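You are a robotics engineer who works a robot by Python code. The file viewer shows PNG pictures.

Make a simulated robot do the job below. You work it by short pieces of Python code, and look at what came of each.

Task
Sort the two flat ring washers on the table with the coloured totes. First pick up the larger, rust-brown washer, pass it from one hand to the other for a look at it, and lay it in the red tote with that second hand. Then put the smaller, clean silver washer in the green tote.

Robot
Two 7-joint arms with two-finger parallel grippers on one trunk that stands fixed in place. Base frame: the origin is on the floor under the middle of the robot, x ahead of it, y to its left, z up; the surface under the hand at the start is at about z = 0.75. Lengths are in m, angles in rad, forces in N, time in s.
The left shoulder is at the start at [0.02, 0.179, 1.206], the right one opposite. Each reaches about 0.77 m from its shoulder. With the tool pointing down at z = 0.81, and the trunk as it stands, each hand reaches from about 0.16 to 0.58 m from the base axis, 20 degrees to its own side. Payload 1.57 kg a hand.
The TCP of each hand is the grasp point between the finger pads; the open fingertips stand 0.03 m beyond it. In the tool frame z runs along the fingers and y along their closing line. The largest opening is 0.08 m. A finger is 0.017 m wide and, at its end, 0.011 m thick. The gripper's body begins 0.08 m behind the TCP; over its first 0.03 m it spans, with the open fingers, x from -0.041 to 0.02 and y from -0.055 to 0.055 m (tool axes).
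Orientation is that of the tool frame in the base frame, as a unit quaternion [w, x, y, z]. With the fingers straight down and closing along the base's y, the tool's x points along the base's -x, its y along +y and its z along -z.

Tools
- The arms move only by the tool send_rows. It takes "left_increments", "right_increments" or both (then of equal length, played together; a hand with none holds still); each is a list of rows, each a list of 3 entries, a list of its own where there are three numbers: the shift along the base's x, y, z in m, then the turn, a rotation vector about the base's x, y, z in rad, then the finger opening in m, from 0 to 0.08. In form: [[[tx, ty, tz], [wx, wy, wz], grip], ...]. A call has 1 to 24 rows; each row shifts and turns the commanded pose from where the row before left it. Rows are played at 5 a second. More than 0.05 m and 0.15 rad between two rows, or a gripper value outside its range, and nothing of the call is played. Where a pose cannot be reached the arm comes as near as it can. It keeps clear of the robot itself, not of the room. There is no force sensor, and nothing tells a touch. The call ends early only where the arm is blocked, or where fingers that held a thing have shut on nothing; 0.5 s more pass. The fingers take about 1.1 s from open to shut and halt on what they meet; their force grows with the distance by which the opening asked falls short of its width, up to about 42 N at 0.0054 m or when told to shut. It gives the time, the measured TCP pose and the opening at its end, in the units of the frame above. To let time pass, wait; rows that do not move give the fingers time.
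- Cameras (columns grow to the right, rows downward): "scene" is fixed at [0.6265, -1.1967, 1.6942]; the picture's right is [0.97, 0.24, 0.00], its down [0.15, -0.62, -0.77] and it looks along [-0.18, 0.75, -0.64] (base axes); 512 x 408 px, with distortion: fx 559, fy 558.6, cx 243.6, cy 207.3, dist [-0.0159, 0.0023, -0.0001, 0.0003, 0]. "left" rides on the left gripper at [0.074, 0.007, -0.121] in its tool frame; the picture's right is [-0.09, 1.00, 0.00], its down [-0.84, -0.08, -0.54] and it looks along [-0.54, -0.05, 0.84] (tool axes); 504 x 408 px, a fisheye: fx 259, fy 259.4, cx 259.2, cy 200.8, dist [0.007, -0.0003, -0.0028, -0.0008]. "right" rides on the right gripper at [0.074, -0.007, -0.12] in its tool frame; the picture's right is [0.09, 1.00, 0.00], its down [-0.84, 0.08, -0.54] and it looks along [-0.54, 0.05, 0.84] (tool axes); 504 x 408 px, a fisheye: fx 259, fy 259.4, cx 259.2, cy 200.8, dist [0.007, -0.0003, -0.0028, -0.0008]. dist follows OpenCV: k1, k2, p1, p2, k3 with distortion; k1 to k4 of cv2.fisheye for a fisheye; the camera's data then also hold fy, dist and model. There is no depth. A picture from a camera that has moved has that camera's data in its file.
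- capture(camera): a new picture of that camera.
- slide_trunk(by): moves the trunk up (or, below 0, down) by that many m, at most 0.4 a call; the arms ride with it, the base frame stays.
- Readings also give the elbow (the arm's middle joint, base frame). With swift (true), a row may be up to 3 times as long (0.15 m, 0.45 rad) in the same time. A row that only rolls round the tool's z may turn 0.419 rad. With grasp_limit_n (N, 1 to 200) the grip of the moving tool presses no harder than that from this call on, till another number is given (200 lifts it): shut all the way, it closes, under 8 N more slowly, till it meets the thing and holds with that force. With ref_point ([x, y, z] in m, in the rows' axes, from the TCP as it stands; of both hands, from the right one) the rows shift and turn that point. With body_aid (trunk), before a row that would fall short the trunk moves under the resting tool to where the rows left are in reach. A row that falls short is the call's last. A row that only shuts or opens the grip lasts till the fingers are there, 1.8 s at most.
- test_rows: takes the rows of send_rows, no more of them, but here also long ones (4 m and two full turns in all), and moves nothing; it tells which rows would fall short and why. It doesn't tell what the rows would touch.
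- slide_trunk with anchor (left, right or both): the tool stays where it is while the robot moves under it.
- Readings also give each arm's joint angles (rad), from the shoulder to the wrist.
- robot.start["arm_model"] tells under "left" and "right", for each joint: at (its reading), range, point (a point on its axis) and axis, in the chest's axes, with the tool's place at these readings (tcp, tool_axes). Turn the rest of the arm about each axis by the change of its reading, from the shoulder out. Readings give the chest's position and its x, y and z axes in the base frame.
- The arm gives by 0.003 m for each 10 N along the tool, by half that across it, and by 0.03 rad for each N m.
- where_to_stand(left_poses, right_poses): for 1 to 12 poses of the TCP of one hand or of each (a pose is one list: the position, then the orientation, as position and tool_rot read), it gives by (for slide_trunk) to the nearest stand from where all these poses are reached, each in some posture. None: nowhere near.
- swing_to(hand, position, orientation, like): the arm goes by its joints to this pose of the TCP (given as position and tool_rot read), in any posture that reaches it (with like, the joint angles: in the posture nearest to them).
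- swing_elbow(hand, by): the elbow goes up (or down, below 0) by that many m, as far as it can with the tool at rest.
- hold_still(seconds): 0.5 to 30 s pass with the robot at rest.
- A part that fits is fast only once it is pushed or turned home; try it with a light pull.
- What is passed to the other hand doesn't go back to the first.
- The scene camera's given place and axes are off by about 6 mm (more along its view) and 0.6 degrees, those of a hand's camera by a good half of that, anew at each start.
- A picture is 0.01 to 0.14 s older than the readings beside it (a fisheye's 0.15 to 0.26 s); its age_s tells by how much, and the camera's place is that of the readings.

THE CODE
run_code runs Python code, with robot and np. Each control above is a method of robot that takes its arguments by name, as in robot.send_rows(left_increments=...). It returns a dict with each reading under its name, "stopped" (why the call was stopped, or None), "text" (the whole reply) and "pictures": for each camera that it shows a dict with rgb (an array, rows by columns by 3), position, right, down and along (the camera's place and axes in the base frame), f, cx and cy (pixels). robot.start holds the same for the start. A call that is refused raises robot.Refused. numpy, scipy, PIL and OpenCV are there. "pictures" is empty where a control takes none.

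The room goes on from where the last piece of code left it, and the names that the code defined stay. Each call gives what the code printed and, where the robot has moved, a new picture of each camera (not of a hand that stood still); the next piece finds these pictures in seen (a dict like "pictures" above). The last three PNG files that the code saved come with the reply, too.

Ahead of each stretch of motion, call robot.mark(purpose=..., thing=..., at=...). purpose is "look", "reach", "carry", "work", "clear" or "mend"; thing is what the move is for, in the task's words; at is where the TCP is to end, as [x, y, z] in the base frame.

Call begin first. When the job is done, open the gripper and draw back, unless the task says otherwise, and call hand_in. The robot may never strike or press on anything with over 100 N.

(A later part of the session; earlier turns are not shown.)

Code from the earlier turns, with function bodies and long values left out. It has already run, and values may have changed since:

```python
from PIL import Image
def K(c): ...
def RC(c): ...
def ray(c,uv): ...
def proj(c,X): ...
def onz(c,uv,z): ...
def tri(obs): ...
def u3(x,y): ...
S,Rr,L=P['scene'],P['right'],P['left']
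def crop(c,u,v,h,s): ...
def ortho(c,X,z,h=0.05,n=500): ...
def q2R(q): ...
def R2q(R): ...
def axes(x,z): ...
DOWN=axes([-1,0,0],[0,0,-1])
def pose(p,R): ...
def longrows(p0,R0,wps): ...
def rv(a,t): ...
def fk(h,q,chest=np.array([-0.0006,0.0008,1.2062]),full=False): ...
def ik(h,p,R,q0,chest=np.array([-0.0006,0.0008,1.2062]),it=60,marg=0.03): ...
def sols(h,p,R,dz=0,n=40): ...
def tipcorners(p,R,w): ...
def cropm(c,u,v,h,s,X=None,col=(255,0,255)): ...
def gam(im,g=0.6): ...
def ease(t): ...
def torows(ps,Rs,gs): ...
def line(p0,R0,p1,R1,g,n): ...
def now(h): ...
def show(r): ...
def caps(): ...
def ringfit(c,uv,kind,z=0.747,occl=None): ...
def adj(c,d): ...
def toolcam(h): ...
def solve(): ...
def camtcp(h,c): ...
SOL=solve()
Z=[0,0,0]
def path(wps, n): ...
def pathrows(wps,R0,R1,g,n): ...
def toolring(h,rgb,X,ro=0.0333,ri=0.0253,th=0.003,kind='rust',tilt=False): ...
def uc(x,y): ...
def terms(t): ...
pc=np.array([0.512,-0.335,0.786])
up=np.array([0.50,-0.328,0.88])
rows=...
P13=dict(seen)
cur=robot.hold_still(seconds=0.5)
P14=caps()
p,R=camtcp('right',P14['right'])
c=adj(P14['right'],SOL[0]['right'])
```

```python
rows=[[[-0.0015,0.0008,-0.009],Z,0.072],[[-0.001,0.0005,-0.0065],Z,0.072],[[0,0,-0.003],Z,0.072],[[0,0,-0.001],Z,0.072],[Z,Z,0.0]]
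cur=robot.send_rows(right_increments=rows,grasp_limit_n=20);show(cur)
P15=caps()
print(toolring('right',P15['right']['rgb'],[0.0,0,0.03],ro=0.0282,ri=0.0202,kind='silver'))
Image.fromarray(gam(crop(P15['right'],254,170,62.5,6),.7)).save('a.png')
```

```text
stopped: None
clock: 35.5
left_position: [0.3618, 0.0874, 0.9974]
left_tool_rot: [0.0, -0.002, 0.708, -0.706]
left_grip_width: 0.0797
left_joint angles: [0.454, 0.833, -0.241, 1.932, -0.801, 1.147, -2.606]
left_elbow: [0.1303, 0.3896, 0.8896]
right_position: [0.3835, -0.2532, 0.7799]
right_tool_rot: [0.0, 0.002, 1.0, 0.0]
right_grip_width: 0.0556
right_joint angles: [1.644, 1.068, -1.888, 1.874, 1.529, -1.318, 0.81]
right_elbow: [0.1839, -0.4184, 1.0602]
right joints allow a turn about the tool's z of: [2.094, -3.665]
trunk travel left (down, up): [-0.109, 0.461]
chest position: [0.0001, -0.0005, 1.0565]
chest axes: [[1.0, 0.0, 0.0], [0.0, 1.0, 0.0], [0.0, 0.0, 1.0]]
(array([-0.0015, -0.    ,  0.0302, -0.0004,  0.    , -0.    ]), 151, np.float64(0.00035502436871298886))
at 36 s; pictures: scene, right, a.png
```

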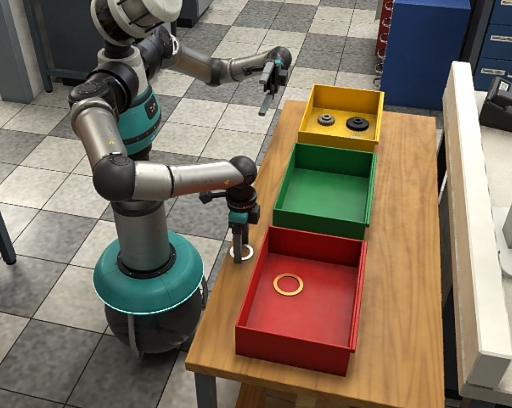

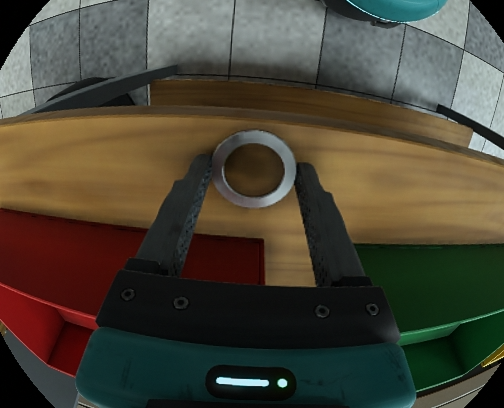

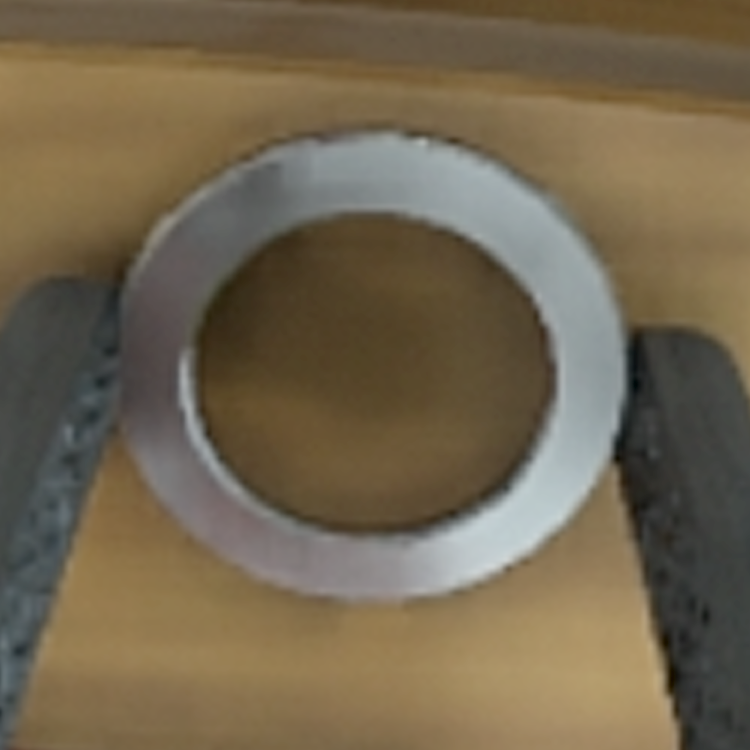

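```python
pc=np.array([0.3835,-0.2527,0.7805]);GR=np.array([0.512,-0.09,0.7872])
rows=pathrows([(0,pc,0),(0.2,pc+[0,0.003,0.05],0),(0.36,[0.40,-0.225,0.882],0),(0.52,[0.452,-0.165,0.895],0),(0.68,[0.502,-0.105,0.88],0),(0.83,[*GR[:2],0.83],0),(1,GR+[0,0,0.006],0)],DOWN,DOWN,0.0,17)
rows+=[[[0,0,-0.004],Z,0.0],[[0,0,-0.002],Z,0.0]]
t=robot.test_rows(right_increments=rows)['text'];print(t)
if 'every row' in t:
    robot.mark(purpose='carry',thing='smaller, clean silver washer',at=GR.tolist())
    cur=robot.send_rows(right_increments=rows);show(cur)
```

```text
max step 0.04203732662756873 0.0
every row is in reach
stopped: None
clock: 39.6
left_position: [0.3619, 0.0874, 0.9974]
left_tool_rot: [0.0, -0.002, 0.708, -0.706]
left_grip_width: 0.0797
left_joint angles: [0.452, 0.833, -0.241, 1.932, -0.801, 1.147, -2.608]
left_elbow: [0.1323, 0.3927, 0.8883]
right_position: [0.5131, -0.0897, 0.7871]
right_tool_rot: [0.0, 0.002, 1.0, 0.0]
right_grip_width: 0.0556
right_joint angles: [1.567, 0.347, -1.794, 1.124, 1.667, -1.367, 0.77]
right_elbow: [0.3025, -0.2511, 1.0484]
right joints allow a turn about the tool's z of: [2.269, -3.665]
trunk travel left (down, up): [-0.109, 0.461]
chest position: [0.0001, -0.0004, 1.0559]
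chest axes: [[1.0, 0.0, -0.0001], [0.0, 1.0, 0.0], [0.0001, 0.0, 1.0]]
at 40 s; pictures: scene, right
```

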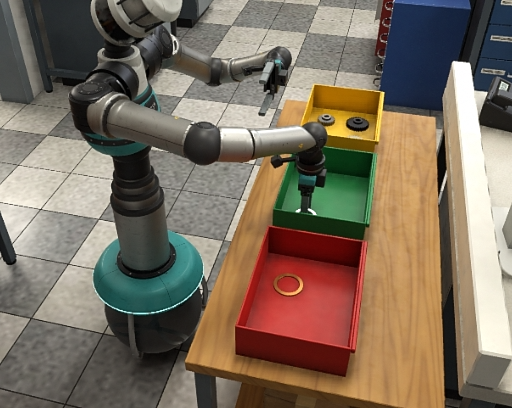

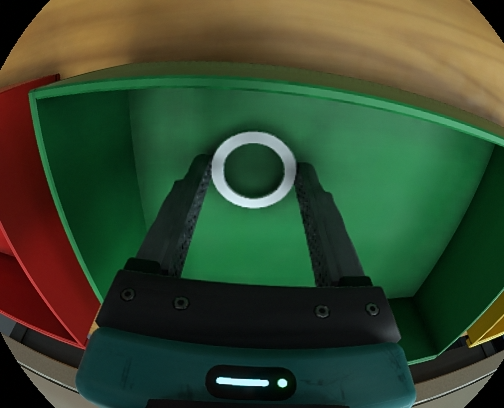

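```python
end=np.array([0.47,-0.12,0.96])
rows=[[Z,Z,0.08]]+pathrows([(0,GR,0),(0.45,GR+[-0.002,-0.001,0.08],0),(1,end,0)],DOWN,DOWN,0.08,8)
t=robot.test_rows(right_increments=rows)['text'];print(t)
if 'every row' in t:
    robot.mark(purpose='clear',thing='smaller, clean silver washer',at=end.tolist())
    cur=robot.send_rows(right_increments=rows);show(cur)
    PF=caps()
    Image.fromarray(np.hstack([crop(S,320,230,160,2.4),crop(PF['scene'],320,230,160,2.4)])).save('a.png')
    Image.fromarray(PF['right']['rgb']).resize((1008,816),Image.LANCZOS).save('b.png')
```

```text
max step 0.027825250025974614 0.0
every row is in reach
stopped: None
clock: 42.3
left_position: [0.3619, 0.0874, 0.9973]
left_tool_rot: [0.0, -0.002, 0.708, -0.706]
left_grip_width: 0.0797
left_joint angles: [0.454, 0.833, -0.241, 1.932, -0.801, 1.147, -2.604]
left_elbow: [0.1355, 0.3907, 0.8875]
right_position: [0.4709, -0.1202, 0.9618]
right_tool_rot: [0.0, 0.002, 1.0, 0.001]
right_grip_width: 0.0796
right_joint angles: [1.902, 0.531, -1.702, 1.379, 1.843, -1.662, 0.845]
right_elbow: [0.2686, -0.3016, 1.137]
right joints allow a turn about the tool's z of: [2.269, -3.84]
trunk travel left (down, up): [-0.109, 0.461]
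chest position: [0.0003, -0.0003, 1.0558]
chest axes: [[1.0, 0.0, -0.0001], [0.0, 1.0, 0.0], [0.0001, 0.0, 1.0]]
at 42 s; pictures: scene, right, a.png, b.png
```

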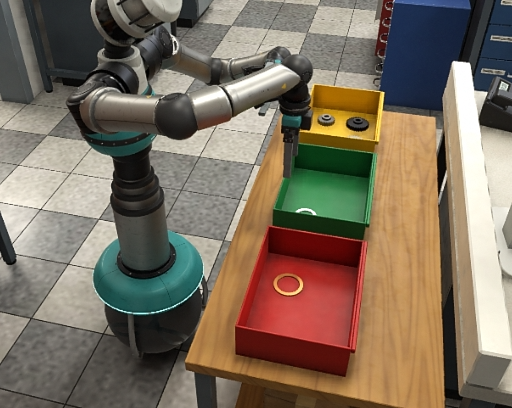

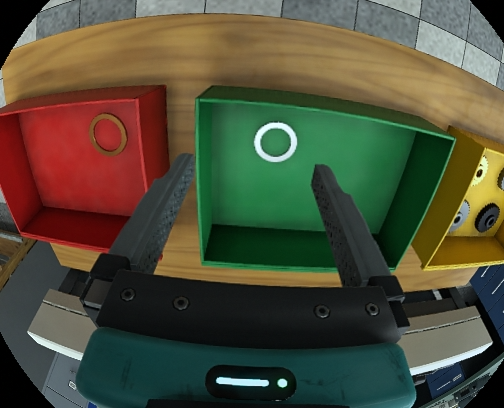

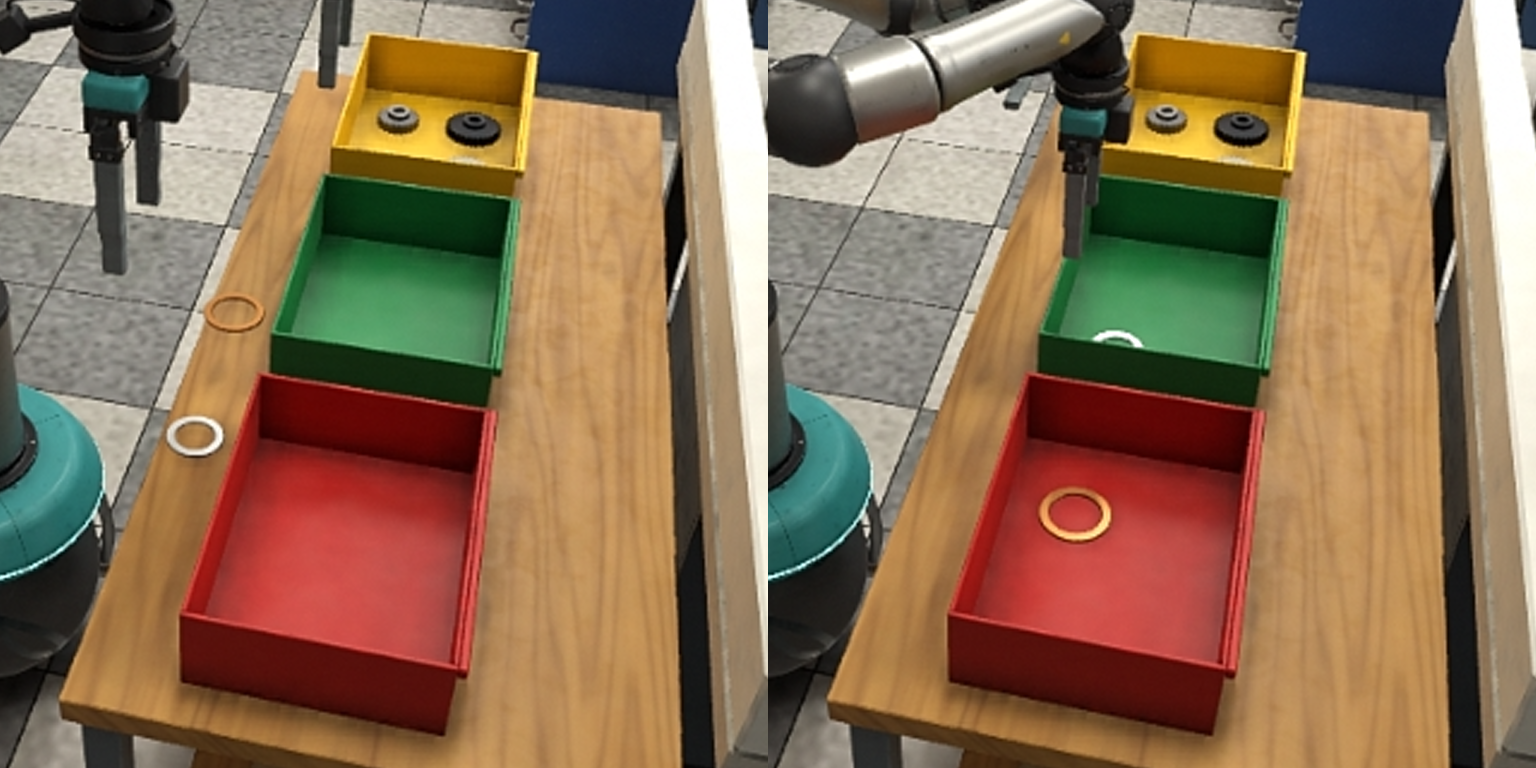

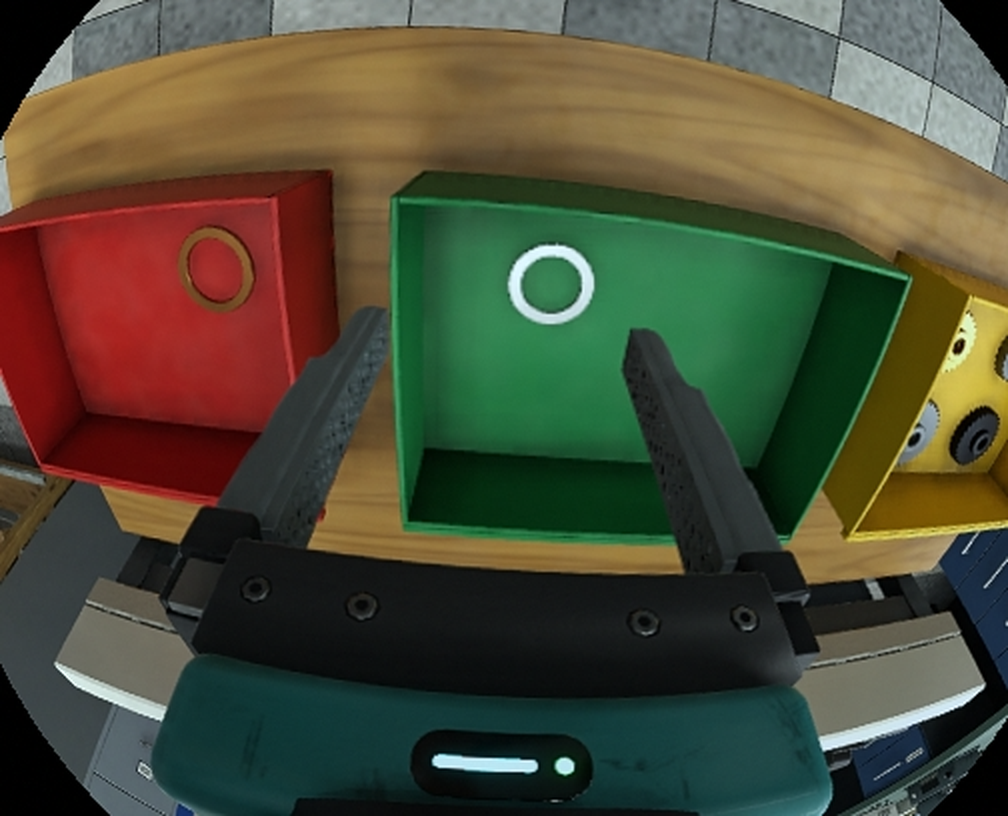

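Request:
hand_in()

```text
Handed in.
```

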